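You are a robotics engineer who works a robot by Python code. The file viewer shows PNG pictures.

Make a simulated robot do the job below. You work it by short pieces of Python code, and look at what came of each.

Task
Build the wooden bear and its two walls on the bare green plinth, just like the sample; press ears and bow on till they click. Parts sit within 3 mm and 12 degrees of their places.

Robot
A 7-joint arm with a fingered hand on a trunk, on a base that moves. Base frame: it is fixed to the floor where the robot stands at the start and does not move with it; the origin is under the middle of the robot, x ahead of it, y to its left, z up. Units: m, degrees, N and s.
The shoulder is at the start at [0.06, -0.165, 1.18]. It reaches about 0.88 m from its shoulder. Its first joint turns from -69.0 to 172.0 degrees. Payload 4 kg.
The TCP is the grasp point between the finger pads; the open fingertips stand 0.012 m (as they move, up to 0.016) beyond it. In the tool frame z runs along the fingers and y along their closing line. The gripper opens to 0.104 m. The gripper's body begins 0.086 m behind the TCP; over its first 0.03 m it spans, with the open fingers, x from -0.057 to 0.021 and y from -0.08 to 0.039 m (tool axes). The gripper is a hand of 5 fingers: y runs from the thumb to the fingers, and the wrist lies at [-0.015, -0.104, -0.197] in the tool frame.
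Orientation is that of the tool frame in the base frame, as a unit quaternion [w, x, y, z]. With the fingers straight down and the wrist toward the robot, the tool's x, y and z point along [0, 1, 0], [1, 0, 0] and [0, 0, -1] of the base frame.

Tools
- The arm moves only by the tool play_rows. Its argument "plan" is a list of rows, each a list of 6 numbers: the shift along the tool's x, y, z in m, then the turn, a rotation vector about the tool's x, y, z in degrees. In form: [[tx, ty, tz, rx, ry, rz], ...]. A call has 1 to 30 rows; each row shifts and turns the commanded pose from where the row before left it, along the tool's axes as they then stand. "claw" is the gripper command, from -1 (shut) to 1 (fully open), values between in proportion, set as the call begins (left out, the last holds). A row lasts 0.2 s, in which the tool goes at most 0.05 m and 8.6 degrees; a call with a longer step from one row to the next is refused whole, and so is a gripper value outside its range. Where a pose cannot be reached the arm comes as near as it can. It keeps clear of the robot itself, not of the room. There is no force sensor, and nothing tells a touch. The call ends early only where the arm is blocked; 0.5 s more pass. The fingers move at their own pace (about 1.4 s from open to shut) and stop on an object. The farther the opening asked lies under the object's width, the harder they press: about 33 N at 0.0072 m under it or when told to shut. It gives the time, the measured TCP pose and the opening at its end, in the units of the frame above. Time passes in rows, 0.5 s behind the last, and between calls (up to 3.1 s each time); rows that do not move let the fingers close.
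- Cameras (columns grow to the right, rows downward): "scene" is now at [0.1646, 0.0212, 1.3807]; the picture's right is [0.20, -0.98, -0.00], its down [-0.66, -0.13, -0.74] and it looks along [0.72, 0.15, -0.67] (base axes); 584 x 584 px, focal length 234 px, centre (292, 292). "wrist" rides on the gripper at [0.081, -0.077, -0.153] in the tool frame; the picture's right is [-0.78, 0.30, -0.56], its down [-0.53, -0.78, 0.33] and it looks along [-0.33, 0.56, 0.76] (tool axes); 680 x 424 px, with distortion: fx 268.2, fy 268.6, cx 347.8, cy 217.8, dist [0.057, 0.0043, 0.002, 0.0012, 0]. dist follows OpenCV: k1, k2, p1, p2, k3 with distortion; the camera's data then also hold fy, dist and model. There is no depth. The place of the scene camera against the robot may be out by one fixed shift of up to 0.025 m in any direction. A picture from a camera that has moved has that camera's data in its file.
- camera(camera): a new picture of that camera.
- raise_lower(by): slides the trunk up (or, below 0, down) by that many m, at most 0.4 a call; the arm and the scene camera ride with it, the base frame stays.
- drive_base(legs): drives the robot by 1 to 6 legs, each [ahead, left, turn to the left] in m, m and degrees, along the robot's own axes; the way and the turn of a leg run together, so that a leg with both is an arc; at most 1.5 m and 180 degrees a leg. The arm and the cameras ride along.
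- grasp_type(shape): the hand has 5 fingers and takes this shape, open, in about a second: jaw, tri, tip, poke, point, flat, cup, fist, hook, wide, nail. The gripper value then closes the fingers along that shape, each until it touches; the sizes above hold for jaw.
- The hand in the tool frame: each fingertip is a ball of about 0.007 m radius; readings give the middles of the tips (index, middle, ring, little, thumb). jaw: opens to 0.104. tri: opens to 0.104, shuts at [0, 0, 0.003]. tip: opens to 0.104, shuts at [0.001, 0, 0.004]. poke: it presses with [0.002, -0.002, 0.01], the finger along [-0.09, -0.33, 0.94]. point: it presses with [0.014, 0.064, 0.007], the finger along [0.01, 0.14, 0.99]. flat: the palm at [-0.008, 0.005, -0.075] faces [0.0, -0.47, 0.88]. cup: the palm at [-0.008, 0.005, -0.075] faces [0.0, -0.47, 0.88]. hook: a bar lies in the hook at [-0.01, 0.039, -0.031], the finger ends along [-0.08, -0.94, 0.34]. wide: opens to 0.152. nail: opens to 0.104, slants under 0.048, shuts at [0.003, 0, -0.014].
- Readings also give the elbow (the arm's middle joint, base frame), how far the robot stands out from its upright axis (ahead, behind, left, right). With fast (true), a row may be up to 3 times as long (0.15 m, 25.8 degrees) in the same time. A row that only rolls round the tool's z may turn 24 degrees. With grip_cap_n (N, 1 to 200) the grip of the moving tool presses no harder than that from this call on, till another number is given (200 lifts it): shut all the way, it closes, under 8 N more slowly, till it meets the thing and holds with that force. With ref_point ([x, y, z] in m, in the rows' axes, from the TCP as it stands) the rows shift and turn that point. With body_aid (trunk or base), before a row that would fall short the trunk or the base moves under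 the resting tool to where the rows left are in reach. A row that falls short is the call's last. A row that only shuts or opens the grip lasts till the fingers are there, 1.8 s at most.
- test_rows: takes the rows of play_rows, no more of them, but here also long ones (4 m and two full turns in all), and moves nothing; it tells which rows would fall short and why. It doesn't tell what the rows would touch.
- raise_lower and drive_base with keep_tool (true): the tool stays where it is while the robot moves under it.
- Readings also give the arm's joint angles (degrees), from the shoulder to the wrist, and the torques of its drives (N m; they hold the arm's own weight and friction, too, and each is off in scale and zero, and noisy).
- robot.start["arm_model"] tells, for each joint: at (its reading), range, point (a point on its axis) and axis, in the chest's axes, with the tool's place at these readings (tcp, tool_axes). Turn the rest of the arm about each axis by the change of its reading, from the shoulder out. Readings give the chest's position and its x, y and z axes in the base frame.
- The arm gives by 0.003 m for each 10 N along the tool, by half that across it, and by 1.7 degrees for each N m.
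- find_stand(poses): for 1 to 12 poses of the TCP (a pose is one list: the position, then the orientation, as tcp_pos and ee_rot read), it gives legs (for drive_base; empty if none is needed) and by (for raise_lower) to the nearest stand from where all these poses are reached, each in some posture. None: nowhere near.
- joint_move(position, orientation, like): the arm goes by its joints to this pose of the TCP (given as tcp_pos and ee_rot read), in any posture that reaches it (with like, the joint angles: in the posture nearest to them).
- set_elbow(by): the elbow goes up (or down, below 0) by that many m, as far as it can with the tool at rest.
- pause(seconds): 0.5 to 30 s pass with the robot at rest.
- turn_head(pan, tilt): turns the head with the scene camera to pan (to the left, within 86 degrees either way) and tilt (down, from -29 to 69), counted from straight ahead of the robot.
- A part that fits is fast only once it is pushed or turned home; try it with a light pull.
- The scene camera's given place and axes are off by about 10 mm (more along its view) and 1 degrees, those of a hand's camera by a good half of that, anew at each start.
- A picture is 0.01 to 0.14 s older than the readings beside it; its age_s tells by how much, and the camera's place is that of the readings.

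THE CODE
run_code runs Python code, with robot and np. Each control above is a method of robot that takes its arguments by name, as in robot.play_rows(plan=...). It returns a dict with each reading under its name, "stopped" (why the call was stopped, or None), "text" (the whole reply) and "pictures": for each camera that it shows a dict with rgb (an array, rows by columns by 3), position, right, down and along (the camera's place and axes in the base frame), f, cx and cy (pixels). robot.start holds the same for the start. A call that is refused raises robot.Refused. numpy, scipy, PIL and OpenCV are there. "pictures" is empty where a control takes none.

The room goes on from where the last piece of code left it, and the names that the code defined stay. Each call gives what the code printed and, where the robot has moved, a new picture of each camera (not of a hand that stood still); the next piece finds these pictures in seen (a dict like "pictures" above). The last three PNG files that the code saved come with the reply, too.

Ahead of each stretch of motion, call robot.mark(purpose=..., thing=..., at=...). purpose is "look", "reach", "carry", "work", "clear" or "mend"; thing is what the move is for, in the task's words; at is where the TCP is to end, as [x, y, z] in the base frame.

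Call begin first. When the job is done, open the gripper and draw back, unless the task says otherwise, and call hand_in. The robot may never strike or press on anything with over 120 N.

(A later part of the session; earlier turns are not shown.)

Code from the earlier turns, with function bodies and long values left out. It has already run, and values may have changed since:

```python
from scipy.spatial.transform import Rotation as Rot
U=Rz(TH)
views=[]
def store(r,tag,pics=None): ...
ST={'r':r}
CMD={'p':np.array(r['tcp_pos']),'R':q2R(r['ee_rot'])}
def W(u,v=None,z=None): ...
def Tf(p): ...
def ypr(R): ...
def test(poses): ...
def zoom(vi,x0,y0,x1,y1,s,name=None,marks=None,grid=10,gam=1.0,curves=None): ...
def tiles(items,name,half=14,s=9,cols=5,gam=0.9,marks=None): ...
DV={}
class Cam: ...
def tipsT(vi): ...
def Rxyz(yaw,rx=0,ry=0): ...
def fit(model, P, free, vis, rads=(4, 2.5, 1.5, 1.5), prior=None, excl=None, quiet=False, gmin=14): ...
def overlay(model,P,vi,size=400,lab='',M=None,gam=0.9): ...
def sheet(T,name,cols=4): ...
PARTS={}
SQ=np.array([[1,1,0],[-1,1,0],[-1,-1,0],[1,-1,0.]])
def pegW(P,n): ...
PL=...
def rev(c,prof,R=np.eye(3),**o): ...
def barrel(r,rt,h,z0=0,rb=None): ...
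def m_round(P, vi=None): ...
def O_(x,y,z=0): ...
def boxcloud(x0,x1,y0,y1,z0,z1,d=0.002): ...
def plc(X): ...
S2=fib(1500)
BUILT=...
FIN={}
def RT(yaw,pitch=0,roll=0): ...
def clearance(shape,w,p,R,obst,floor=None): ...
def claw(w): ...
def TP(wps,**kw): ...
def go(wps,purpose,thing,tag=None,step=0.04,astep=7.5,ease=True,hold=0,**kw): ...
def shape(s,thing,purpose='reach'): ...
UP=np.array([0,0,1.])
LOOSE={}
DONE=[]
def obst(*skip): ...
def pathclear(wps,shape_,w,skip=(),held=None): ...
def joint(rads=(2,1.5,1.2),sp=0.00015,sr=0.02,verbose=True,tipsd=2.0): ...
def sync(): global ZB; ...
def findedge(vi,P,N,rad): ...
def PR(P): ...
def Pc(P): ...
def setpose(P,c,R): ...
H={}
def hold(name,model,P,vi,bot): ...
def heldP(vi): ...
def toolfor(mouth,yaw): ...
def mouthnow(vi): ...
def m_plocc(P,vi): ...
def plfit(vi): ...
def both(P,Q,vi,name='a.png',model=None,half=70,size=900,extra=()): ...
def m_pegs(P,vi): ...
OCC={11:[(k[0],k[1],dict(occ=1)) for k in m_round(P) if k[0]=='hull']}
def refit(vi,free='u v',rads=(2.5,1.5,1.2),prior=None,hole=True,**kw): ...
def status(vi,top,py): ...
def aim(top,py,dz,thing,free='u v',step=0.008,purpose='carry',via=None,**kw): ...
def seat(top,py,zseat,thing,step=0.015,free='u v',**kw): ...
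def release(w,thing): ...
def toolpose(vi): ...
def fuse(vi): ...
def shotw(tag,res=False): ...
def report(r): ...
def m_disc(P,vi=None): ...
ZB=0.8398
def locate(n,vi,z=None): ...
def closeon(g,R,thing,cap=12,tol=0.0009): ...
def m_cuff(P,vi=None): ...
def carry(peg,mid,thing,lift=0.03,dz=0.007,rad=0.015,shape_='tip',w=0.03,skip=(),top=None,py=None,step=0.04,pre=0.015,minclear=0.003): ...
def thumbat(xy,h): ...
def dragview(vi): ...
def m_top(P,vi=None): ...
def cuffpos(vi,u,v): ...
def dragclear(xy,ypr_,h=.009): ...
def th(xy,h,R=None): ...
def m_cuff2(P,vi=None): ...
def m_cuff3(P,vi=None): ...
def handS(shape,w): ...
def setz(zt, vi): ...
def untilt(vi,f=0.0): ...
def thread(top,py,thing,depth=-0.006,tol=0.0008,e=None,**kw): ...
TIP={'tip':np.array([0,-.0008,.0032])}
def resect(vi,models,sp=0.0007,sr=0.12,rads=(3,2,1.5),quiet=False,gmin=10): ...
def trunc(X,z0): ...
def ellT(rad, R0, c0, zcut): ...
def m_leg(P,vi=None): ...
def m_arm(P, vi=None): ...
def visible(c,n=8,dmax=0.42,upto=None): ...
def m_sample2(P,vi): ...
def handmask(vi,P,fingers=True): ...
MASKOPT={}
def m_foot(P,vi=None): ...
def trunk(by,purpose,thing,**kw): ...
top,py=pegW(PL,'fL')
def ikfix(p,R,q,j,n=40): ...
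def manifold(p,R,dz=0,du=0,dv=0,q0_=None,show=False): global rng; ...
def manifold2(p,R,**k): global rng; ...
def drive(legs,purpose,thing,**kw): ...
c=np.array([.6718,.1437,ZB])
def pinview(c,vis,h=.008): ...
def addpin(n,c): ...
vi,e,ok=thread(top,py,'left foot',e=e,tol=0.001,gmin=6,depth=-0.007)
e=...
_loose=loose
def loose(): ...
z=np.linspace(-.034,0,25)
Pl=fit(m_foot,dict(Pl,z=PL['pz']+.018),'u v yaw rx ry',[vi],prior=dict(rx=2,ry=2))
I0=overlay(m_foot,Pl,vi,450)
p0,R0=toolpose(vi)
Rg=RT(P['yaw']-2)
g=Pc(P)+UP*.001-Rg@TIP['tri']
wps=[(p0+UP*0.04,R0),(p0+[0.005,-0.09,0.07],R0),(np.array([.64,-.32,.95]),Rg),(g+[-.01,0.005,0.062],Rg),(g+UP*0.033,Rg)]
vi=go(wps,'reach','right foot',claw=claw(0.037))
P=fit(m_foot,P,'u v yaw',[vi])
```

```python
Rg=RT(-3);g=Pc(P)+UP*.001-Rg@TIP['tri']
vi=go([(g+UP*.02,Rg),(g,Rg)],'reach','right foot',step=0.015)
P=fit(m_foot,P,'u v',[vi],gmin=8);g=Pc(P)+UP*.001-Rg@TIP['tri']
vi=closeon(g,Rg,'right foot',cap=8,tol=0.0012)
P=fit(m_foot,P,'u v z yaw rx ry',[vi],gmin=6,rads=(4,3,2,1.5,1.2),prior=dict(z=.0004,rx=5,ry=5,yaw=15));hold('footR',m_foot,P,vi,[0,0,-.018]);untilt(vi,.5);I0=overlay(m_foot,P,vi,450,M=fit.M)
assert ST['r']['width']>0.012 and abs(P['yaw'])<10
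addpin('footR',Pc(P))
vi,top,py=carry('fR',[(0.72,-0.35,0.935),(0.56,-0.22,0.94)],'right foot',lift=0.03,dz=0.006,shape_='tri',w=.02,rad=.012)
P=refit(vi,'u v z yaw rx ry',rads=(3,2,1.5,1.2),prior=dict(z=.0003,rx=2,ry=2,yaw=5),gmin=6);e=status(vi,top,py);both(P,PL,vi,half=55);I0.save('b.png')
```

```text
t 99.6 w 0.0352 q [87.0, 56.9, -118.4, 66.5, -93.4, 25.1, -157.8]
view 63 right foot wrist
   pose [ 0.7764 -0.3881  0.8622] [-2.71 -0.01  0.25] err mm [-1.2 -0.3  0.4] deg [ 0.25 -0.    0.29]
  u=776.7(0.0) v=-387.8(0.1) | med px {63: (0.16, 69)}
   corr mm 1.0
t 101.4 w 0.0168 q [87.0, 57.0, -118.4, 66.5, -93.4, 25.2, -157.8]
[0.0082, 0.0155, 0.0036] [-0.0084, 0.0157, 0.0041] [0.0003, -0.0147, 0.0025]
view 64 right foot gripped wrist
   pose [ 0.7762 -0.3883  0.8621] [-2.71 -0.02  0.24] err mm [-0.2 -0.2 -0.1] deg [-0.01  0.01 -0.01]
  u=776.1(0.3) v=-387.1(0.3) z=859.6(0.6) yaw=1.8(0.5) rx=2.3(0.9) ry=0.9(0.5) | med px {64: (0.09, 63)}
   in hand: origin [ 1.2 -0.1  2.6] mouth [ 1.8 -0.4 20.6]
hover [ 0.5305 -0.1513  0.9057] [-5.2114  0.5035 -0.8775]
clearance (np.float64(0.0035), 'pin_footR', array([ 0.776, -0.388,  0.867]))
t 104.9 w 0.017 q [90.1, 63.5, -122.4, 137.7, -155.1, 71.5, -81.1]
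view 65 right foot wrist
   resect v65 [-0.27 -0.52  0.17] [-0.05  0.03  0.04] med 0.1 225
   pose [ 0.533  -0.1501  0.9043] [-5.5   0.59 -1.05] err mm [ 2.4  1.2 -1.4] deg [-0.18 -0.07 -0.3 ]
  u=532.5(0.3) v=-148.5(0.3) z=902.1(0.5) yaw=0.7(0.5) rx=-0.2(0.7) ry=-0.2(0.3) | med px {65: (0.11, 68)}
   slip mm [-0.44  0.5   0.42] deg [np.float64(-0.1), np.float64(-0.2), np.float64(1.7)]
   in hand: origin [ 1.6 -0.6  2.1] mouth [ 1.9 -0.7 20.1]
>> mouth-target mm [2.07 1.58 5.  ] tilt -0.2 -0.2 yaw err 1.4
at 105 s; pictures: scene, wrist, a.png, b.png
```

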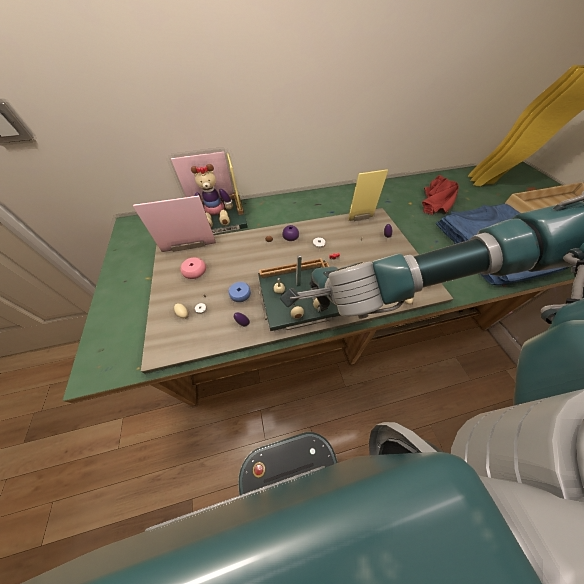

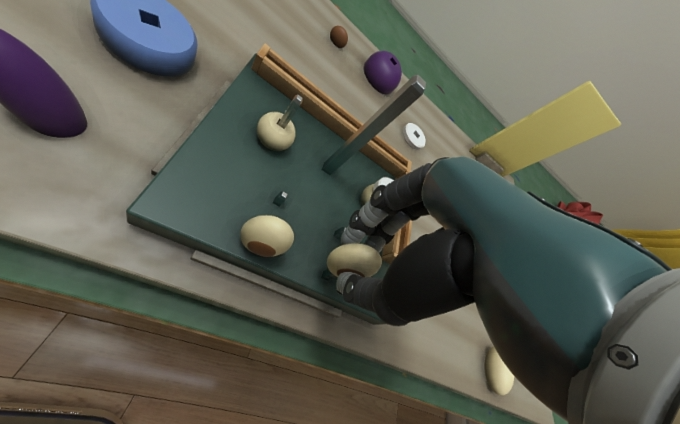

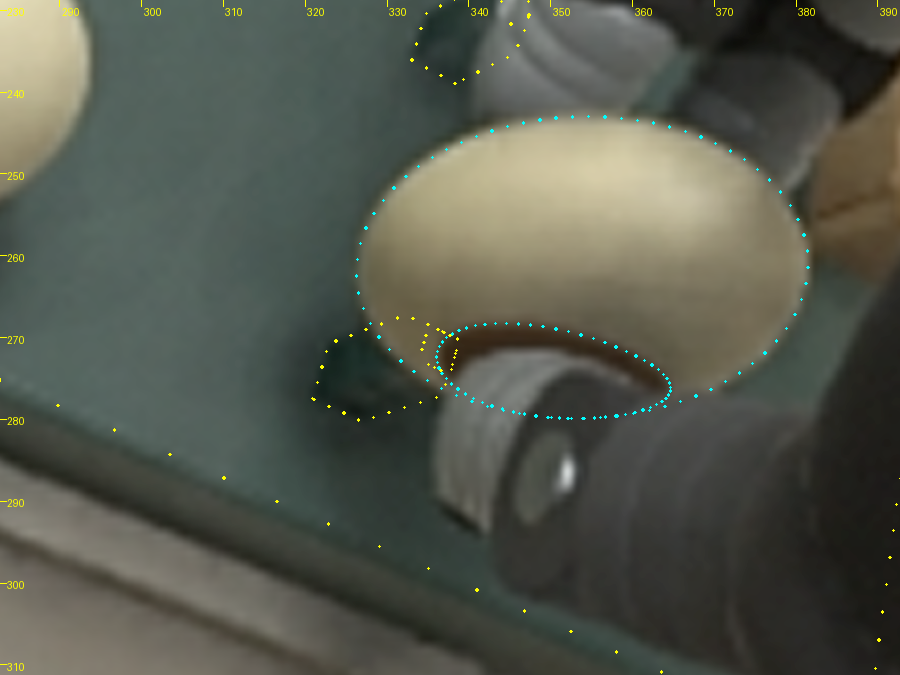

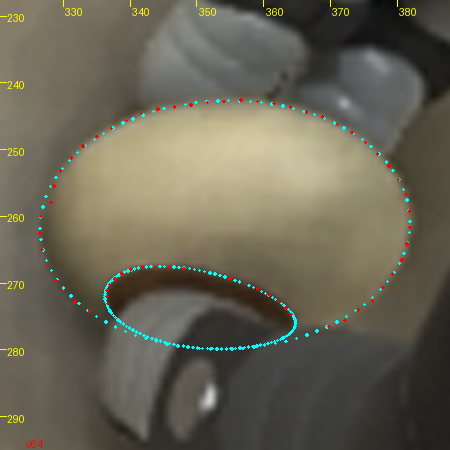

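```python
tl=pegW(PL,'fL')[0]
Pl=fit(m_foot,Pl,'u v z yaw rx ry',[61,65],prior=dict(rx=2,ry=2));print('left foot - nominal mm',(Pc(Pl)-O_(-.099,.03,.018))*1000)
setz(.0038,vi);e=status(vi,top,py)
vi,e,ok=thread(top,py,'right foot',e=e,tol=0.001,gmin=6,depth=-0.007)
if ok: vi,e=aim(top,py,-PL['hf']+0.0002,'right foot',step=0.006,gmin=6)
both(heldP(vi),PL,vi,half=55)
```

```text
u=531.5(0.1) v=-90.2(0.1) z=880.6(0.2) yaw=-0.8(0.3) rx=0.6(0.6) ry=0.2(0.3) | med px {61: (0.22, 66), 65: (0.18, 68)}
left foot - nominal mm [ 0.0101 -0.1317  0.9937]
   in hand [0.7 0.3 3.8]
>> mouth-target mm [2.89 0.57 3.37] tilt -0.2 -0.2 yaw err 1.4
t 105.5 w 0.017 q [89.6, 63.4, -122.2, 138.0, -155.3, 72.6, -79.8]
view 66 right foot wrist
   resect v66 [-0.23 -0.44 -0.7 ] [-0.03  0.04  0.01] med 0.09 225
   pose [ 0.5307 -0.151   0.9031] [-6.65  0.5  -0.95] err mm [ 0.5 -0.3 -0. ] deg [-0.13 -0.14  0.22]
  u=531.2(0.1) v=-150.4(0.1) | med px {66: (0.23, 67)}
   slip mm [0.08 0.03 0.  ] deg [np.float64(0.0), np.float64(0.0), np.float64(0.0)]
   in hand: origin [0.8 0.4 3.8] mouth [ 1.   0.3 21.8]
>> mouth-target mm [ 0.68 -0.29  2.16] tilt -0.1 -0.1 yaw err 0.2
t 106.5 w 0.017 q [88.0, 63.0, -122.6, 137.2, -157.1, 72.1, -78.5]
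view 67 right foot wrist
   resect v67 [ 0.08  0.29 -0.34] [ 0.03 -0.   -0.  ] med 0.1 224
   pose [ 0.5296 -0.1505  0.8937] [-7.04  0.52 -0.59] err mm [-0.4  0.3 -0.3] deg [ 0.23 -0.21 -0.16]
  u=530.1(0.1) v=-149.8(0.1) | med px {67: (0.23, 67)}
   slip mm [-0.03 -0.02  0.  ] deg [np.float64(0.0), np.float64(0.0), np.float64(0.0)]
   in hand: origin [0.7 0.3 3.8] mouth [ 1.   0.2 21.8]
>> mouth-target mm [-0.39  0.38 -7.25] tilt 0.2 -0.2 yaw err -0.2
entered [9.55, 0.75, 4.52, 2.33, -0.75, -0.04, -0.04]
t 107.4 w 0.0152 q [86.8, 62.5, -122.9, 136.1, -158.1, 71.4, -78.1]
view 68 right foot wrist
   resect v68 [ 0.02 -0.07 -0.23] [-0.    0.01 -0.02] med 0.11 235
   pose [ 0.5297 -0.1508  0.8843] [-6.91  0.18 -0.8 ] err mm [-0.4 -0.   0.7] deg [ 0.06  0.15 -0.04]
  u=530.3(0.1) v=-149.7(0.1) | med px {68: (0.13, 57)}
   slip mm [0.14 0.5  0.  ] deg [np.float64(0.0), np.float64(0.0), np.float64(0.0)]
   in hand: origin [1.2 0.4 3.8] mouth [ 1.5  0.3 21.8]
>> mouth-target mm [ -0.33   0.51 -16.64] tilt 0.1 0.2 yaw err -0.0
at 107 s; pictures: scene, wrist, a.png
```

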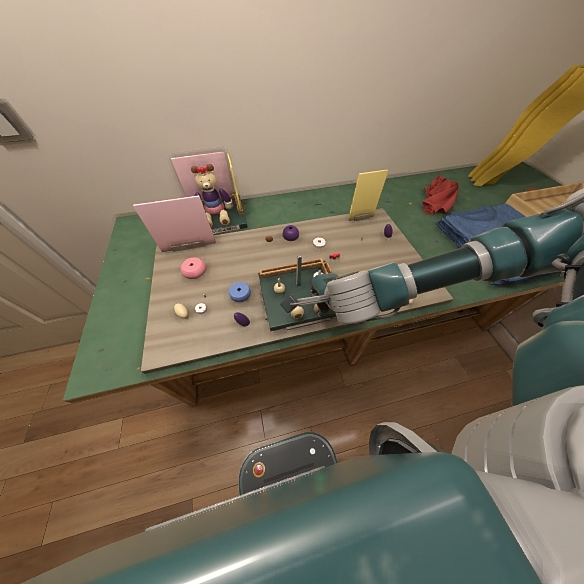

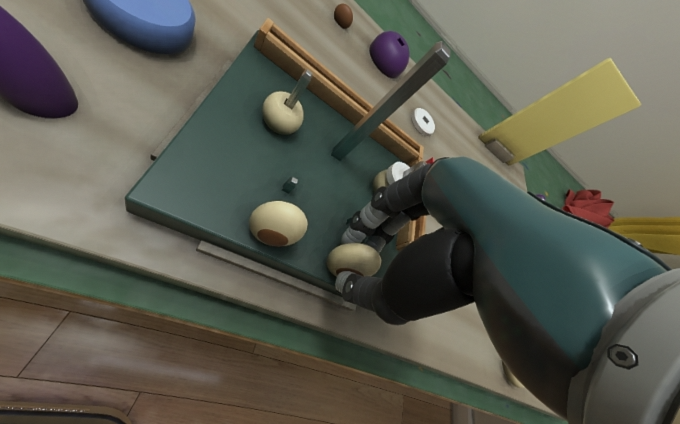

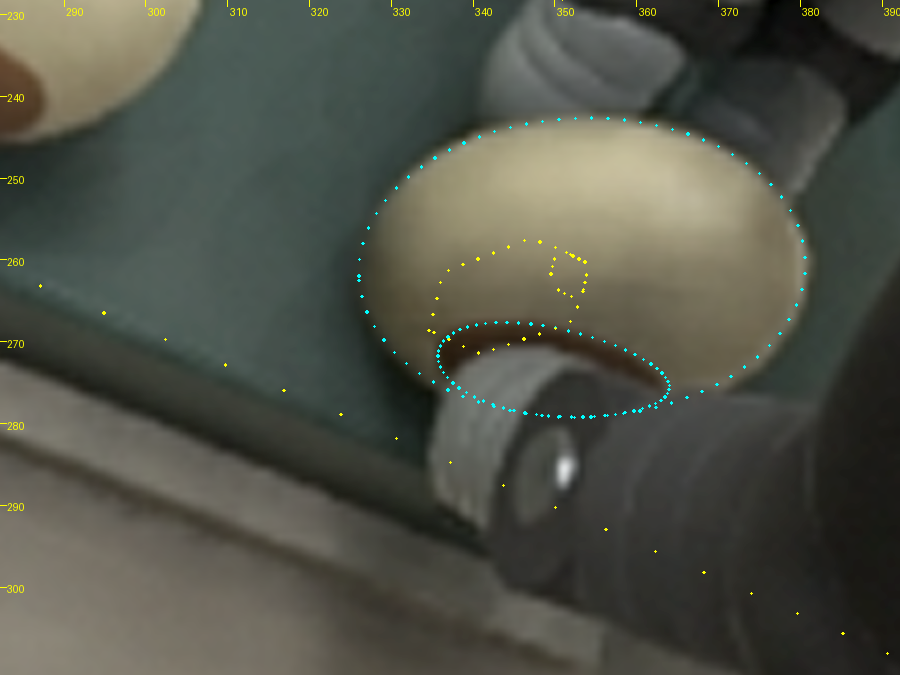

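```python
vi=release(0.034,'right foot')
p0,R0=toolpose(vi)
PARTS['cuffL'].update(z=.8496,r=.015,ct=.0017,cb=.001,h=.010,rx=0,ry=0,hole=.0068)
P=locate('cuffL',55);Rg=RT(21);NAIL=np.array([.0012,-.0008,0]);g=np.array([P['u'],P['v'],ZB-.0082])-Rg@NAIL
wps=[(p0+UP*0.045,R0),(p0+[0.0,0.07,0.075],RT(0)),(np.array([.585,.09,.95]),RT(14))]
assert pathclear(wps,'tri',.034,['footR','fR'])>.003
vi=go(wps,'clear','right foot')
shape('nail','left cuff')
wps=[(g+[-0.005,-0.008,0.065],Rg),(g+UP*0.02,Rg)]
print(pathclear(wps,'tip',.08,['cuffL']),clearance('nail',.041,g,Rg,obst('cuffL')))
vi=go(wps,'reach','left cuff',claw=claw(0.041),step=0.02,hold=1);print(ST['r']['fingertips'])
P=locate('cuffL',vi);overlay(m_cuff3,P,vi,450).save('a.png')
```

```text
t 109.2 w 0.0326 q [86.8, 62.5, -122.9, 136.1, -158.1, 71.4, -78.1]
view 69 right foot released wrist
   resect v69 [ 0.12  0.03 -0.14] [ 0.01  0.   -0.03] med 0.1 225
   pose [ 0.5296 -0.1513  0.884 ] [-6.95  0.13 -0.77] err mm [-0.1 -0.5 -0.3] deg [ 0.04  0.05 -0.04]
  hole v55: du=-0.15 dv=-0.06 yaw=-9.8(0.2) size=6.79 blur=0.45 rms=4.3 n=297
   cuffL at [0.6324 0.1556 0.8496] yaw -9.8
clearance (np.float64(0.0085), 'lR', array([ 0.53 , -0.151,  0.889]))
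t 111.5 w 0.0326 q [93.0, 22.6, -109.4, 119.2, -135.6, 72.8, -84.0]
view 70 right foot wrist
   pose [0.5834 0.0946 0.9491] [14.03 -0.02  0.11] err mm [-1.6  4.6 -0.9] deg [0.11 0.05 0.03]
nail 0.0904 [[0.0016, 0.0578, 0.0022], [-0.009, -0.004, -0.0433], [-0.0252, -0.0077, -0.0554], [-0.0369, -0.0078, -0.0619], [-0.0005, -0.0591, 0.0019]]
clearance (np.float64(0.0184), 'pin_footL', array([0.633, 0.155, 0.856]))
0.0184 (np.float64(0.008035569448231712), 'pin_footL')
t 114.7 w 0.042 q [82.5, 11.9, -113.5, 96.5, -142.3, 58.7, -92.0]
view 71 left cuff wrist
   pose [0.6342 0.1526 0.851 ] [20.92  0.03 -0.44] err mm [ 0.6 -2.2 -0.6] deg [-0.4  -0.18 -0.08]
[[0.0009, 0.0268, -0.0147], [-0.0091, -0.0047, -0.0464], [-0.0252, -0.0077, -0.0554], [-0.0367, -0.0081, -0.0623], [0.0009, -0.0292, -0.016]]
  hole v71: du=-0.82 dv=0.98 yaw=-8.9(0.6) size=6.76 blur=0.52 rms=5.4 n=313
   cuffL at [0.6316 0.1566 0.8496] yaw -8.9
at 115 s; pictures: scene, wrist, a.png
```

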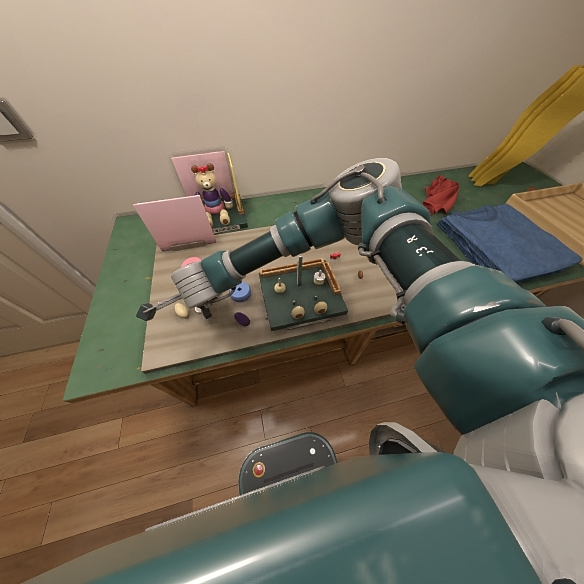

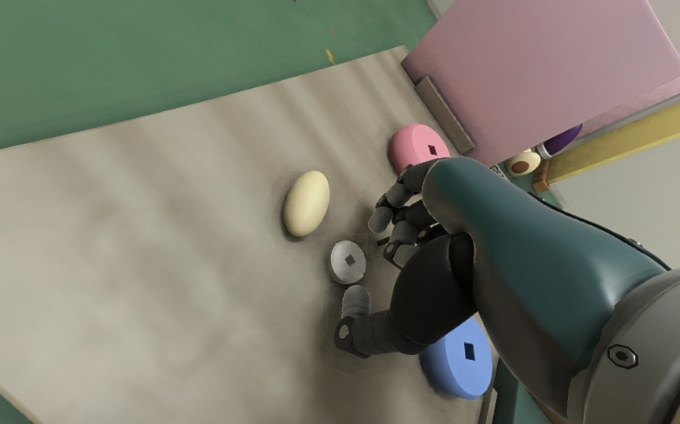

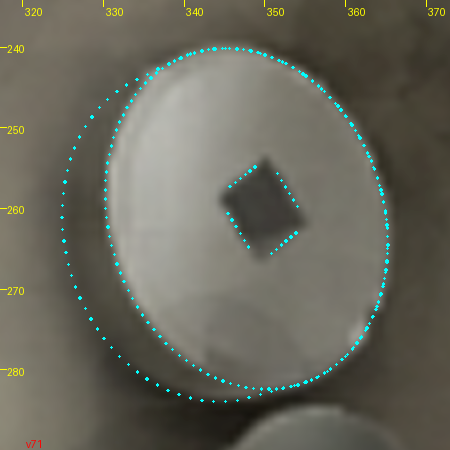

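```python
c=np.array([.6321,.1562]);g=np.r_[c,ZB-.0090]-Rg@NAIL
vi=go([(g+UP*0.008,Rg),(g,Rg)],'reach','left cuff',step=0.008)
print(ST['r']['fingertips'],(tipsT(vi)[[0,4],2]-ZB)*1000,ST['r']['joint torques']);P=locate('cuffL',vi,.849)
p0,R0=toolpose(vi);off=R0.T@(Pc(P)-p0);print('cuff in tool',off*1000)
if abs(off[0]-.0012)<.002:
    vi=closeon(p0,R0,'left cuff',cap=5)
    P=locate('cuffL',vi);hold('cuffL',m_cuff3,P,vi,[0,0,-.010]);P=refit(vi,'u v z rx ry',prior=dict(z=.0005,rx=3,ry=3),gmin=6);I0=overlay(m_cuff3,P,vi,440,M=fit.M,gam=.6)
    p0,R0=toolpose(vi);vi=go([(p0+UP*0.008,R0)],'carry','left cuff',step=0.008);print(ST['r']['fingertips'])
    P=refit(vi,'u v z rx ry',prior=dict(z=.0005,rx=5,ry=5),gmin=6);sheet([I0,overlay(m_cuff3,P,vi,440,M=fit.M,gam=.6)],'a.png')
```

```text
t 115.8 w 0.0419 q [80.2, 11.4, -114.1, 94.4, -144.2, 57.0, -91.2]
view 72 left cuff wrist
   pose [0.6345 0.1541 0.8329] [20.88 -0.08  0.38] err mm [ 1.2 -1.3  2.1] deg [ 0.32  0.21 -0.12]
[[0.0009, 0.0268, -0.0147], [-0.0091, -0.0047, -0.0464], [-0.0252, -0.0077, -0.0554], [-0.0367, -0.0081, -0.0623], [0.0009, -0.0292, -0.016]] [7.8039 9.1861] [15.72, -1.09, 5.53, 1.16, -0.46, -0.08, 0.02]
  hole v72: du=1.96 dv=-1.13 yaw=-9.6(0.8) size=6.55 blur=0.55 rms=5.0 n=351
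   cuffL at [0.6335 0.1555 0.849 ] yaw -9.6
cuff in tool [  1.7289  -0.4117 -16.0507]
   corr mm 0.0
t 116.5 w 0.0307 q [80.2, 11.4, -114.1, 94.3, -144.3, 56.9, -91.2]
[0.0032, 0.0209, -0.0136] [-0.0091, -0.0047, -0.0464] [0.0018, -0.0238, -0.0154]
view 73 left cuff gripped wrist
   pose [0.6347 0.1539 0.8326] [20.88 -0.07  0.38] err mm [ 0.3 -0.2 -0.3] deg [ 0.01 -0.01  0.  ]
  hole v73: du=-0.11 dv=-0.20 yaw=-10.1(0.8) size=6.77 blur=0.54 rms=4.8 n=346
   cuffL at [0.6334 0.1553 0.849 ] yaw -10.1
   in hand: origin [  1.8  -0.8 -16.3] mouth [ 1.8 -0.8 -6.3]
  u=632.9(0.5) v=155.3(0.2) z=849.7(0.6) rx=-0.8(0.6) ry=-0.2(0.5) | med px {73: (0.12, 91)}
  hole v73: du=-0.06 dv=0.20 yaw=-10.3(0.8) size=6.72 blur=0.54 rms=4.9 n=353
   slip mm [-0.5   0.05  0.73] deg [np.float64(-0.8), np.float64(-0.2), np.float64(-0.2)]
   in hand: origin [  2.1  -1.2 -17.1] mouth [ 1.8 -1.2 -7.1]
t 117.5 w 0.0243 q [81.1, 11.7, -113.7, 95.3, -143.3, 57.5, -91.6]
view 74 left cuff wrist
   pose [0.6353 0.1542 0.8404] [20.9  -0.16  0.35] err mm [ 0.6  0.3 -0.2] deg [-0.06  0.08  0.01]
[[0.0029, 0.0185, -0.0131], [-0.0088, -0.0041, -0.0532], [-0.0249, -0.0065, -0.0594], [-0.0359, -0.0079, -0.0667], [0.0024, -0.021, -0.0152]]
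  u=633.8(0.3) v=156.3(0.1) z=857.3(0.3) rx=-1.7(0.5) ry=1.9(0.4) | med px {74: (0.1, 93)}
  hole v74: du=-0.11 dv=0.30 yaw=-12.2(0.7) size=6.45 blur=0.54 rms=5.5 n=344
   slip mm [ 0.32  0.72 -0.16] deg [np.float64(-0.9), np.float64(2.0), np.float64(-1.8)]
   in hand: origin [  2.6  -0.7 -16.9] mouth [ 2.4 -1.  -6.9]
at 117 s; pictures: scene, wrist, a.png
```

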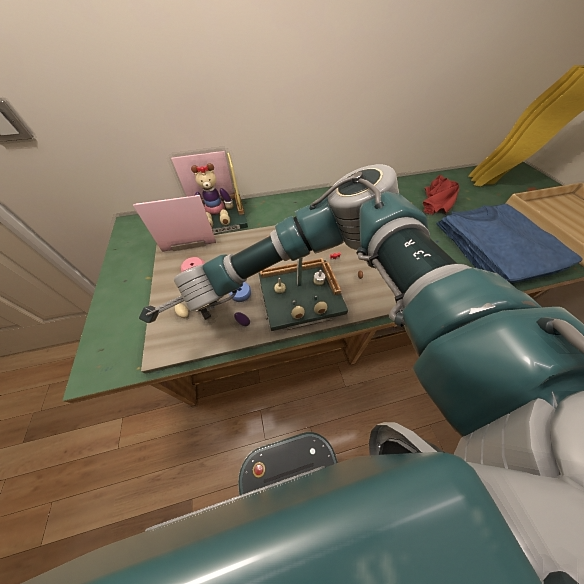

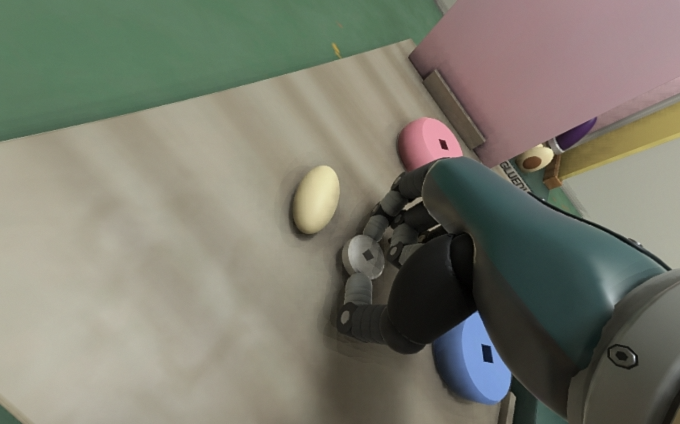

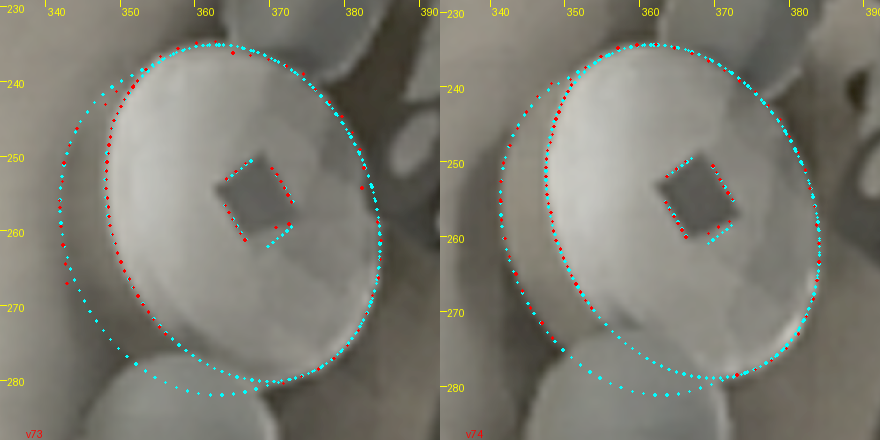

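```python
r=robot.pause(seconds=1.2);ST['r']=r;report(r);vi=shotw('creep');print(ST['r']['fingertips'][0],ST['r']['fingertips'][4])
P=refit(vi,'u v z rx ry',prior=dict(z=.0005,rx=5,ry=5),gmin=6)
sheet([zoom(v,330,215,410,305,5.5,gam=.6) for v in(35,vi-1,vi)],'b.png')
```

```text
t 118.7 w 0.0239 q [81.1, 11.7, -113.7, 95.2, -143.3, 57.5, -91.6]
view 75 creep wrist
   pose [0.6353 0.1543 0.8402] [20.9  -0.11  0.37] err mm [ 0.1  0.1 -0.2] deg [ 0.04 -0.04  0.  ]
[0.0029, 0.0185, -0.0131] [0.0024, -0.021, -0.0152]
  u=634.1(0.3) v=156.5(0.1) z=856.9(0.4) rx=-1.9(0.5) ry=2.1(0.4) | med px {75: (0.1, 91)}
  hole v75: du=-0.10 dv=0.29 yaw=-13.0(0.7) size=6.47 blur=0.55 rms=5.2 n=339
   slip mm [ 0.21  0.07 -0.23] deg [np.float64(-0.3), np.float64(0.3), np.float64(-0.8)]
   in hand: origin [  2.6  -0.4 -16.7] mouth [ 2.4 -0.9 -6.7]
at 119 s; pictures: scene, wrist, b.png
```

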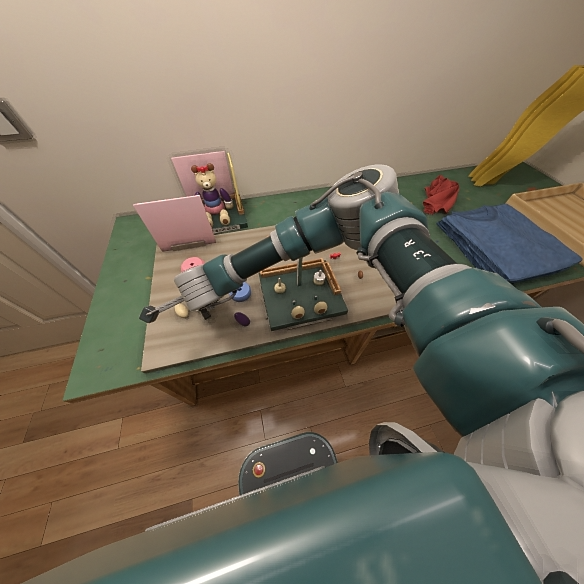

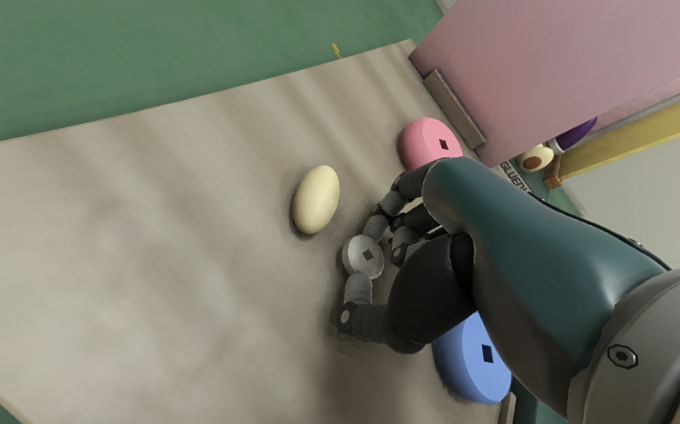

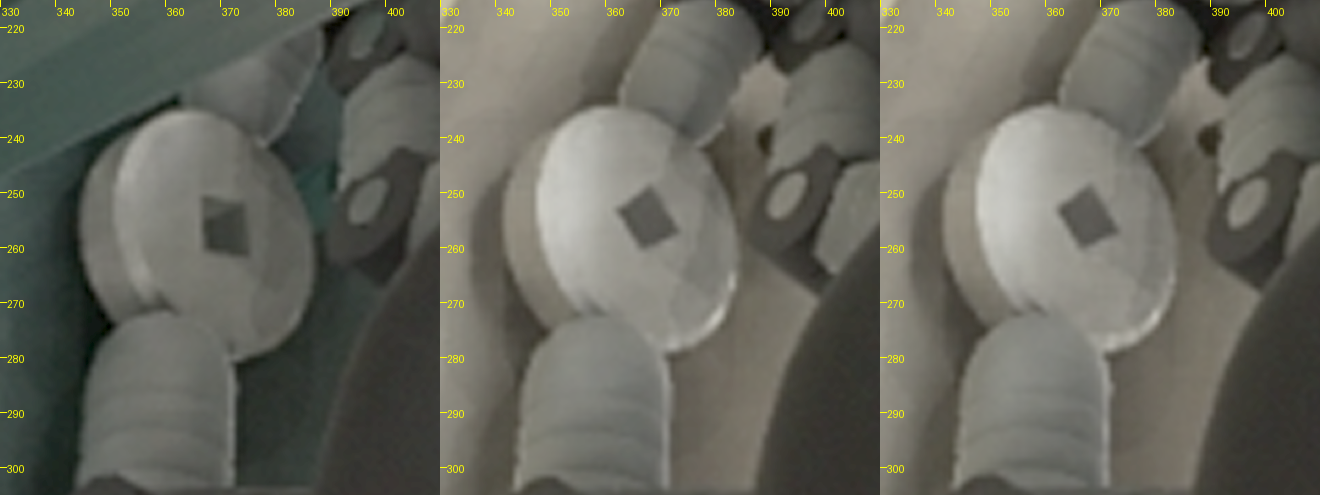

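```python
untilt(vi,.8);top,py=pegW(PL,'aL');py-=90
ph,Rh=toolfor(top-UP*.019,py);print(ypr(U@Rh),clearance('nail',.040,ph,Rh,obst('cuffL','aL','handL')))
vi,top,py=carry('aL',[(0.63,0.09,0.91),(0.622,-0.015,0.93)],'left cuff',lift=0.03,dz=0.006,shape_='nail',w=.027,step=0.03,pre=0.008,top=top,py=py)
P=refit(vi,'u v rx ry',prior=dict(rx=1.5,ry=1.5),gmin=6);e=status(vi,top,py);both(P,PL,vi,half=60)
```

```text
[-56.7606   2.0365   1.2172] (np.float64(0.009511272859281713), 'post')
hover [ 0.6214 -0.0671  0.9161] [-56.7606   2.0365   1.2172]
clearance (np.float64(0.0095), 'post', array([ 0.621, -0.067,  0.916]))
t 121.6 w 0.0241 q [86.1, 28.9, -107.8, 110.3, -125.7, 103.2, -37.7]
view 76 left cuff wrist
   resect v76 [-0.22 -0.52 -0.3 ] [-0.02  0.01  0.02] med 0.15 69
   pose [ 0.6213 -0.0676  0.916 ] [-56.47   2.2    1.39] err mm [-0.1 -0.5 -0.1] deg [-0.04 -0.23  0.29]
  u=622.1(0.0) v=-64.7(0.0) rx=-3.1(0.4) ry=-2.7(0.5) | med px {76: (0.11, 98)}
  hole v76: du=-0.02 dv=0.01 yaw=-88.8(0.4) size=6.85 blur=0.43 rms=5.7 n=357
   slip mm [-0.47  0.83  0.  ] deg [np.float64(-3.1), np.float64(-2.4), np.float64(1.6)]
   in hand: origin [  2.7  -1.4 -16.7] mouth [ 2.5 -1.1 -6.7]
>> mouth-target mm [-0.21 -0.21  5.94] tilt -3.1 -2.7 yaw err 1.9
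at 122 s; pictures: scene, wrist, a.png
```

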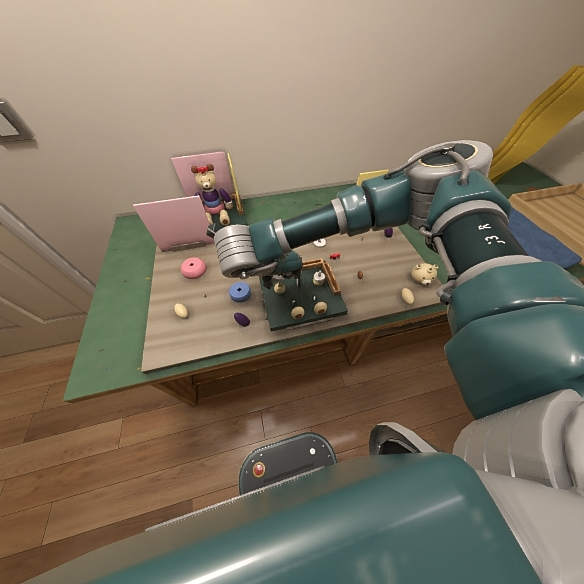

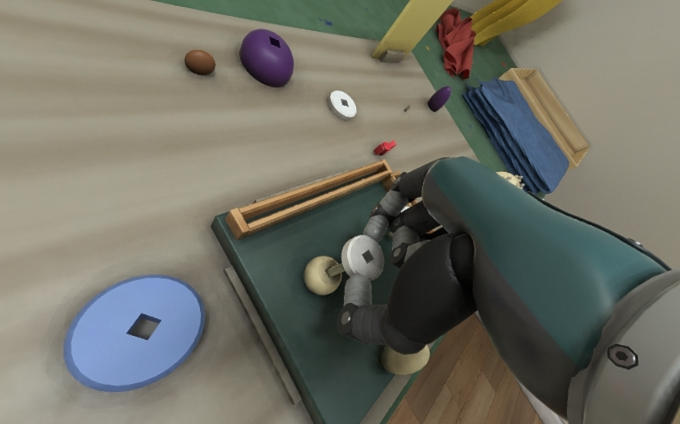

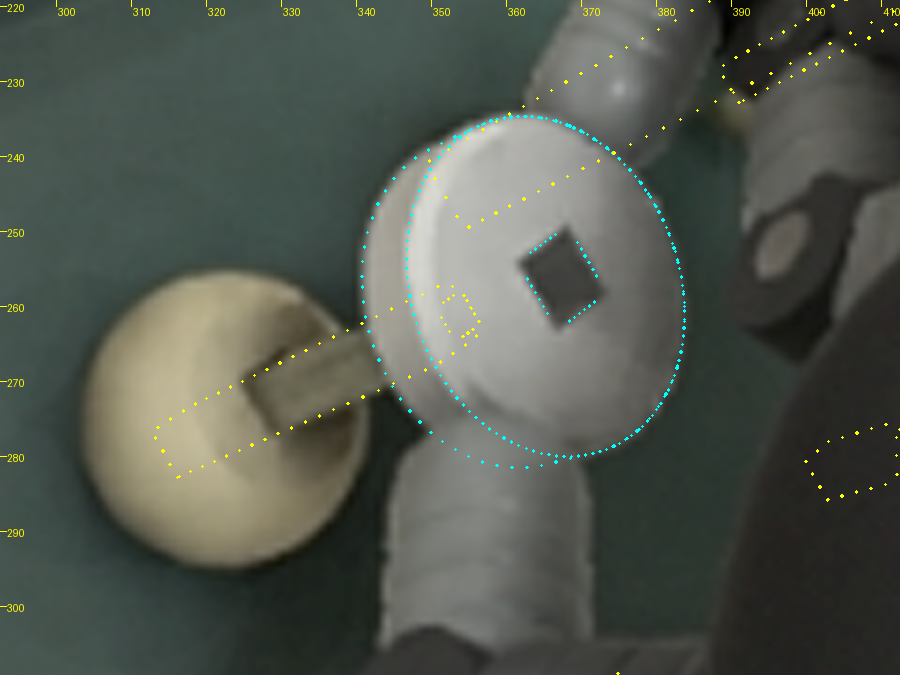

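```python
def level_in_hand(Rn=None):
    # make the held part's axis the one it had at the pick (tool -z for an upright hand), keeping the mouth's place
    m=H['c']+H['R']@H['bot'];z=H['R'][:,2];zt=np.array([0,0,-1.]) if Rn is None else Rn.T@UP
    a=np.cross(z,zt);H['R']=Rot.from_rotvec(a).as_matrix()@H['R'];H['c']=m-H['R']@H['bot']
level_in_hand()
vi,e,ok=thread(top,py,'left cuff',gmin=6,tol=.0009)
if ok: vi,e=aim(top,py,-0.019,'left cuff',step=0.007,hole=False,gmin=6)
both(heldP(vi),PL,vi,half=50)
```

```text
t 122.2 w 0.0241 q [85.4, 28.7, -106.6, 108.2, -123.1, 102.8, -38.3]
view 77 left cuff wrist
   resect v77 [-0.55  0.4  -0.57] [0.07 0.05 0.02] med 0.14 67
   pose [ 0.621  -0.0659  0.9121] [-58.43  -0.2   -0.07] err mm [-0.1  1.3 -0.2] deg [ 0.14  0.17 -0.02]
  u=622.7(0.0) v=-63.3(0.0) | med px {77: (0.21, 98)}
  hole v77: du=-0.07 dv=0.01 yaw=-90.9(0.4) size=6.92 blur=0.44 rms=5.1 n=350
   slip mm [-0.01  0.41  0.  ] deg [np.float64(0.0), np.float64(0.0), np.float64(-0.2)]
   in hand: origin [  2.7  -1.4 -16.7] mouth [ 2.7 -1.4 -6.7]
>> mouth-target mm [-0.1   1.72  2.03] tilt 0.1 0.2 yaw err -0.2
t 122.9 w 0.0242 q [85.4, 29.1, -106.8, 108.5, -123.3, 102.6, -38.4]
view 78 left cuff wrist
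   resect v78 [-0.37 -0.31 -0.1 ] [-0.02  0.03 -0.05] med 0.13 73
   pose [ 0.6196 -0.0683  0.9108] [-58.51  -0.08   0.05] err mm [-1.5 -0.6 -0.5] deg [ 0.09 -0.   -0.3 ]
  u=621.2(0.0) v=-65.7(0.0) | med px {78: (0.17, 97)}
  hole v78: du=-0.08 dv=-0.01 yaw=-90.3(0.3) size=6.91 blur=0.44 rms=4.8 n=348
   slip mm [ 0.03 -0.03  0.  ] deg [np.float64(0.0), np.float64(0.0), np.float64(0.6)]
   in hand: origin [  2.7  -1.4 -16.7] mouth [ 2.7 -1.4 -6.7]
>> mouth-target mm [-1.5  -0.67  0.7 ] tilt 0.1 -0.0 yaw err 0.3
NOT ALIGNED
at 123 s; pictures: scene, wrist, a.png
```

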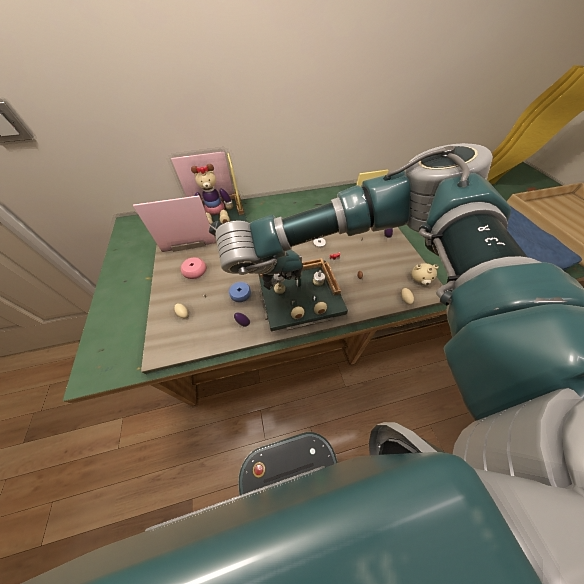

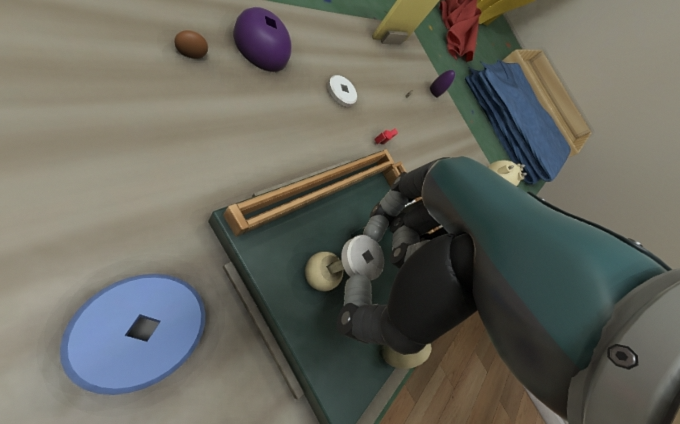

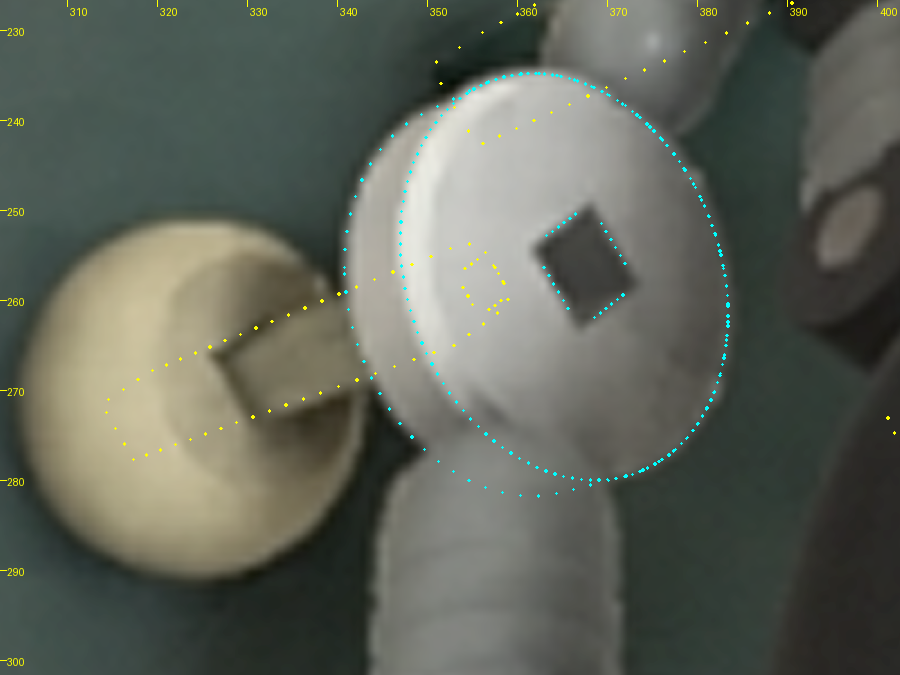

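```python
KF={'var':0.1,'last':None}
def shotw(tag,res=False):
    rr=robot.camera(camera='wrist');store(ST['r'],tag,rr['pictures']);vi=len(views)-1;fuse(vi)
    p,R=toolpose(vi)
    OCC[vi]=[(k[0],k[1],dict(occ=1)) for k in H['model'](heldP(vi),vi) if k[0]=='hull'] if H else []
    OCC[vi]+=[('hull',FIN[n][::2],dict(occ=1)) for n in DONE if n in FIN]
    if np.linalg.norm((p-O_(-.02,0))[:2])<0.125:
        mo=MASKOPT.pop('nofingers',None);resect(vi,RESM[0],sp=.0005,sr=.08,rads=(2.5,1.5),quiet=True);MASKOPT['nofingers']=mo;p,R=toolpose(vi)
    e=p-Tf(CMD['p']);er=Rot.from_matrix(R@(U.T@CMD['R']).T).as_rotvec()
    d=np.linalg.norm(CMD['p']-KF['last'][0])*1000+np.degrees(Rot.from_matrix(CMD['R']@KF['last'][1].T).magnitude())*3
    if d>1e-3:
        KF['var']+=(0.012*d)**2+0.01;K=KF['var']/(KF['var']+0.33);KF['var']*=1-K
        CMD['p']=CMD['p']+W(K*e);CMD['R']=U@Rot.from_rotvec(K*er).as_matrix()@U.T@CMD['R']
    else: K=0
    KF['last']=(CMD['p'].copy(),CMD['R'].copy())
    print('   pose',p,ypr(U@R).round(1),'err mm',(e*1000).round(1),'K',round(K,2),'DV',(DV[vi][:3]*1000).round(1));return vi
def store(r,tag,pics=None):
    for cam,p in (pics or r['pictures']).items():
        views.append(dict(tag=tag,cam=cam,p=p,r={k:v for k,v in r.items() if k not in('pictures','text')}));print('v%d'%(len(views)-1),end=' ')
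RESM=[lambda vi:m_pegs(PL,vi)]
CMD['p']=CMD['p']+W(np.array([1.03,-.03,.4])/1000);KF['var']=0.11;KF['last']=(CMD['p'].copy(),CMD['R'].copy())
def thread(top,py,thing,depth=-0.006,pre=True,**kw):
    if pre: vi,e=aim(top,py,0.0028,thing,**kw)
    c0=H['c'].copy();vi,e=aim(top,py,depth,thing,step=0.004,**kw)
    ok=e[2]<depth+0.002 and np.linalg.norm(H['c']-c0)<0.0015;print('entered' if ok else 'CHECK',ST['r']['joint torques'])
    return vi,e,ok
vi,e,ok=thread(top,py,'left cuff',pre=False,gmin=6)
if ok: vi,e=aim(top,py,-0.019,'left cuff',step=0.007,hole=False,gmin=6)
both(heldP(vi),PL,vi,half=50)
```

```text
t 123.7 w 0.0245 q [84.7, 28.8, -107.2, 107.8, -123.9, 102.1, -38.2]
v79    pose [ 0.6211 -0.0678  0.9043] [-58.4  -0.2  -0. ] err mm [-0.  -0.2  0.2] K 0.28 DV [-0.7  0.2 -0.3]
  u=622.9(0.0) v=-65.6(0.0) | med px {79: (0.13, 95)}
  hole v79: du=0.01 dv=-0.00 yaw=-90.3(0.4) size=6.82 blur=0.48 rms=5.1 n=342
   slip mm [ 0.13 -0.41  0.  ] deg [np.float64(0.0), np.float64(0.0), np.float64(-0.1)]
   in hand: origin [  2.6  -1.  -16.7] mouth [ 2.6 -1.  -6.7]
>> mouth-target mm [ 0.1  -0.59 -5.8 ] tilt 0.1 0.1 yaw err 0.3
entered [16.17, -0.23, 5.88, 1.01, -0.49, 0.44, 0.06]
t 124.3 w 0.0245 q [83.6, 28.0, -108.1, 106.4, -124.9, 101.4, -38.1]
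v80    pose [ 0.6214 -0.0673  0.8913] [-58.4   0.3  -0.5] err mm [ 0.4 -0.1  0.3] K 0.28 DV [-0.4 -0.5 -0.2]
  u=623.3(0.0) v=-65.0(0.0) | med px {80: (0.13, 88)}
   slip mm [-0.   -0.05  0.  ] deg [np.float64(0.0), np.float64(0.0), np.float64(0.0)]
   in hand: origin [  2.6  -0.9 -16.7] mouth [ 2.6 -0.9 -6.7]
>> mouth-target mm [  0.46  -0.06 -18.78] tilt -0.5 0.3 yaw err 0.3
at 124 s; pictures: scene, wrist, a.png
```

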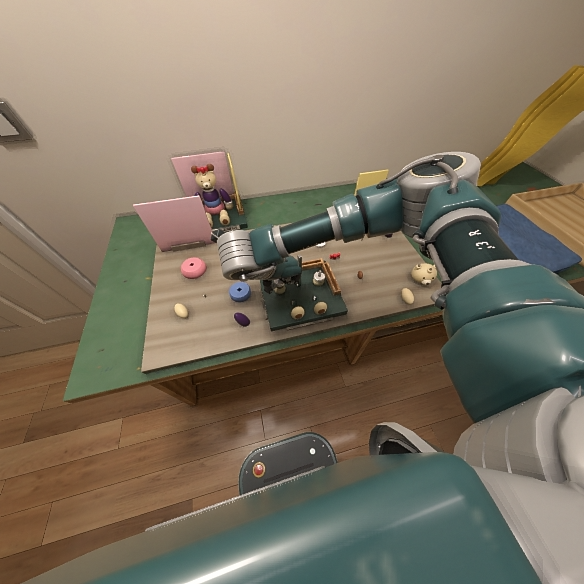

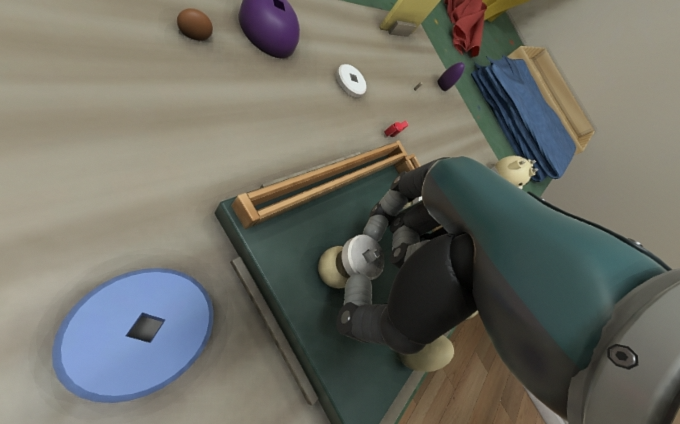

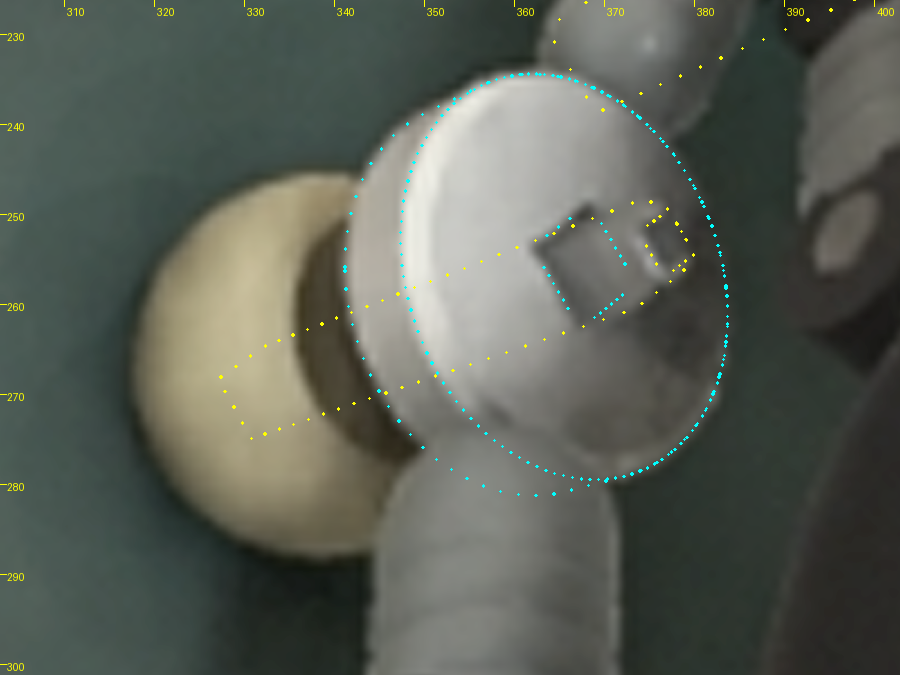

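```python
Pl=heldP(vi);vi=release(0.038,'left cuff')
Pl=fit(m_cuff3,dict(Pl,z=PL['pz']+.033),'u v',[vi],gmin=8);print((Pc(Pl)-top)*1000);I0=overlay(m_cuff3,Pl,vi,450)
def here(): return Tf(CMD['p']),U.T@CMD['R']
p0,R0=here()
wps=[(p0+UP*0.035,R0),(p0+[0.02,0.045,0.05],RT(-52)),(np.array([.70,.07,.95]),RT(-42))]
assert pathclear(wps,'nail',.038,['cuffL','aL','handL'])>.003
vi=go(wps,'clear','left cuff')
shape('tri','pink ring')
PARTS['pink'].update(kind='ball',r=.037,rt=.0293,h=.026,rim=1,rx=0,ry=0,hole=.0107,z=.8658)
PARTS['pink']=fit(m_round,PARTS['pink'],'u v z r rt h',[52,53,55,1]);P=PARTS['pink']
Rg=RT(-33);g=Pc(P)-UP*P['h']/2-Rg@TIP['tri']
wps=[(g+[-0.012,-0.015,0.06],Rg),(g+UP*0.028,Rg)]
assert pathclear(wps+[(g,Rg)],'tri',.092,['pink'])>.003
vi=go(wps,'reach','pink ring',claw=claw(0.090));print(ST['r']['fingertips'])
P=locate('pink',vi);sheet([I0,overlay(m_round,P,vi,450)],'a.png')
```

```text
t 125.9 w 0.0384 q [83.5, 27.9, -108.1, 106.4, -125.0, 101.3, -38.0]
v81    pose [ 0.6213 -0.067   0.8905] [-58.4   0.2  -0.4] err mm [ 0.2  0.2 -0.6] K 0 DV [-0.4 -0.3  0.1]
  u=622.3(0.0) v=-64.5(0.0) | med px {81: (0.09, 98)}
[ -0.4387   0.4738 -22.1583]
clearance (np.float64(0.0076), 'post', array([ 0.621, -0.067,  0.896]))
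t 127.7 w 0.0385 q [91.0, 8.4, -105.5, 85.0, -119.6, 94.3, -58.1]
v82    pose [0.7009 0.0693 0.9502] [-41.9   0.1  -0.3] err mm [ 0.9 -0.7  0.2] K 0.95 DV [0. 0. 0.]
tri 0.0954 [[0.0078, 0.0577, 0.0032], [-0.0105, 0.0551, 0.005], [-0.0246, -0.0073, -0.0561], [-0.0355, -0.0074, -0.0617], [0.001, -0.0592, 0.0026]]
  u=784.2(0.1) v=170.6(0.1) z=864.9(0.1) r=37.4(0.1) rt=29.2(0.1) h=33.2(0.2) | med px {52: (0.05, 194), 53: (0.13, 205), 55: (0.13, 204), 1: (0.27, 122)}
clearance (np.float64(0.05), 'pwall', array([0.785, 0.17 , 0.876]))
t 130.5 w 0.0902 q [76.5, -15.1, -98.3, 38.5, -132.9, 79.1, -82.3]
v83    pose [0.7852 0.1725 0.8795] [-33.4   0.3   0.1] err mm [0.5 2.2 0.2] K 0.94 DV [0. 0. 0.]
[[0.0091, 0.052, 0.0043], [-0.0094, 0.0527, 0.004], [-0.0246, -0.0073, -0.0561], [-0.0355, -0.0074, -0.0617], [-0.0007, -0.0546, 0.0032]]
  hole v83: du=-1.23 dv=-0.50 yaw=-33.5(0.7) size=11.17 blur=0.57 rms=5.9 n=699
   pink at [0.783  0.1701 0.8649] yaw -33.5
at 131 s; pictures: scene, wrist, a.png
```

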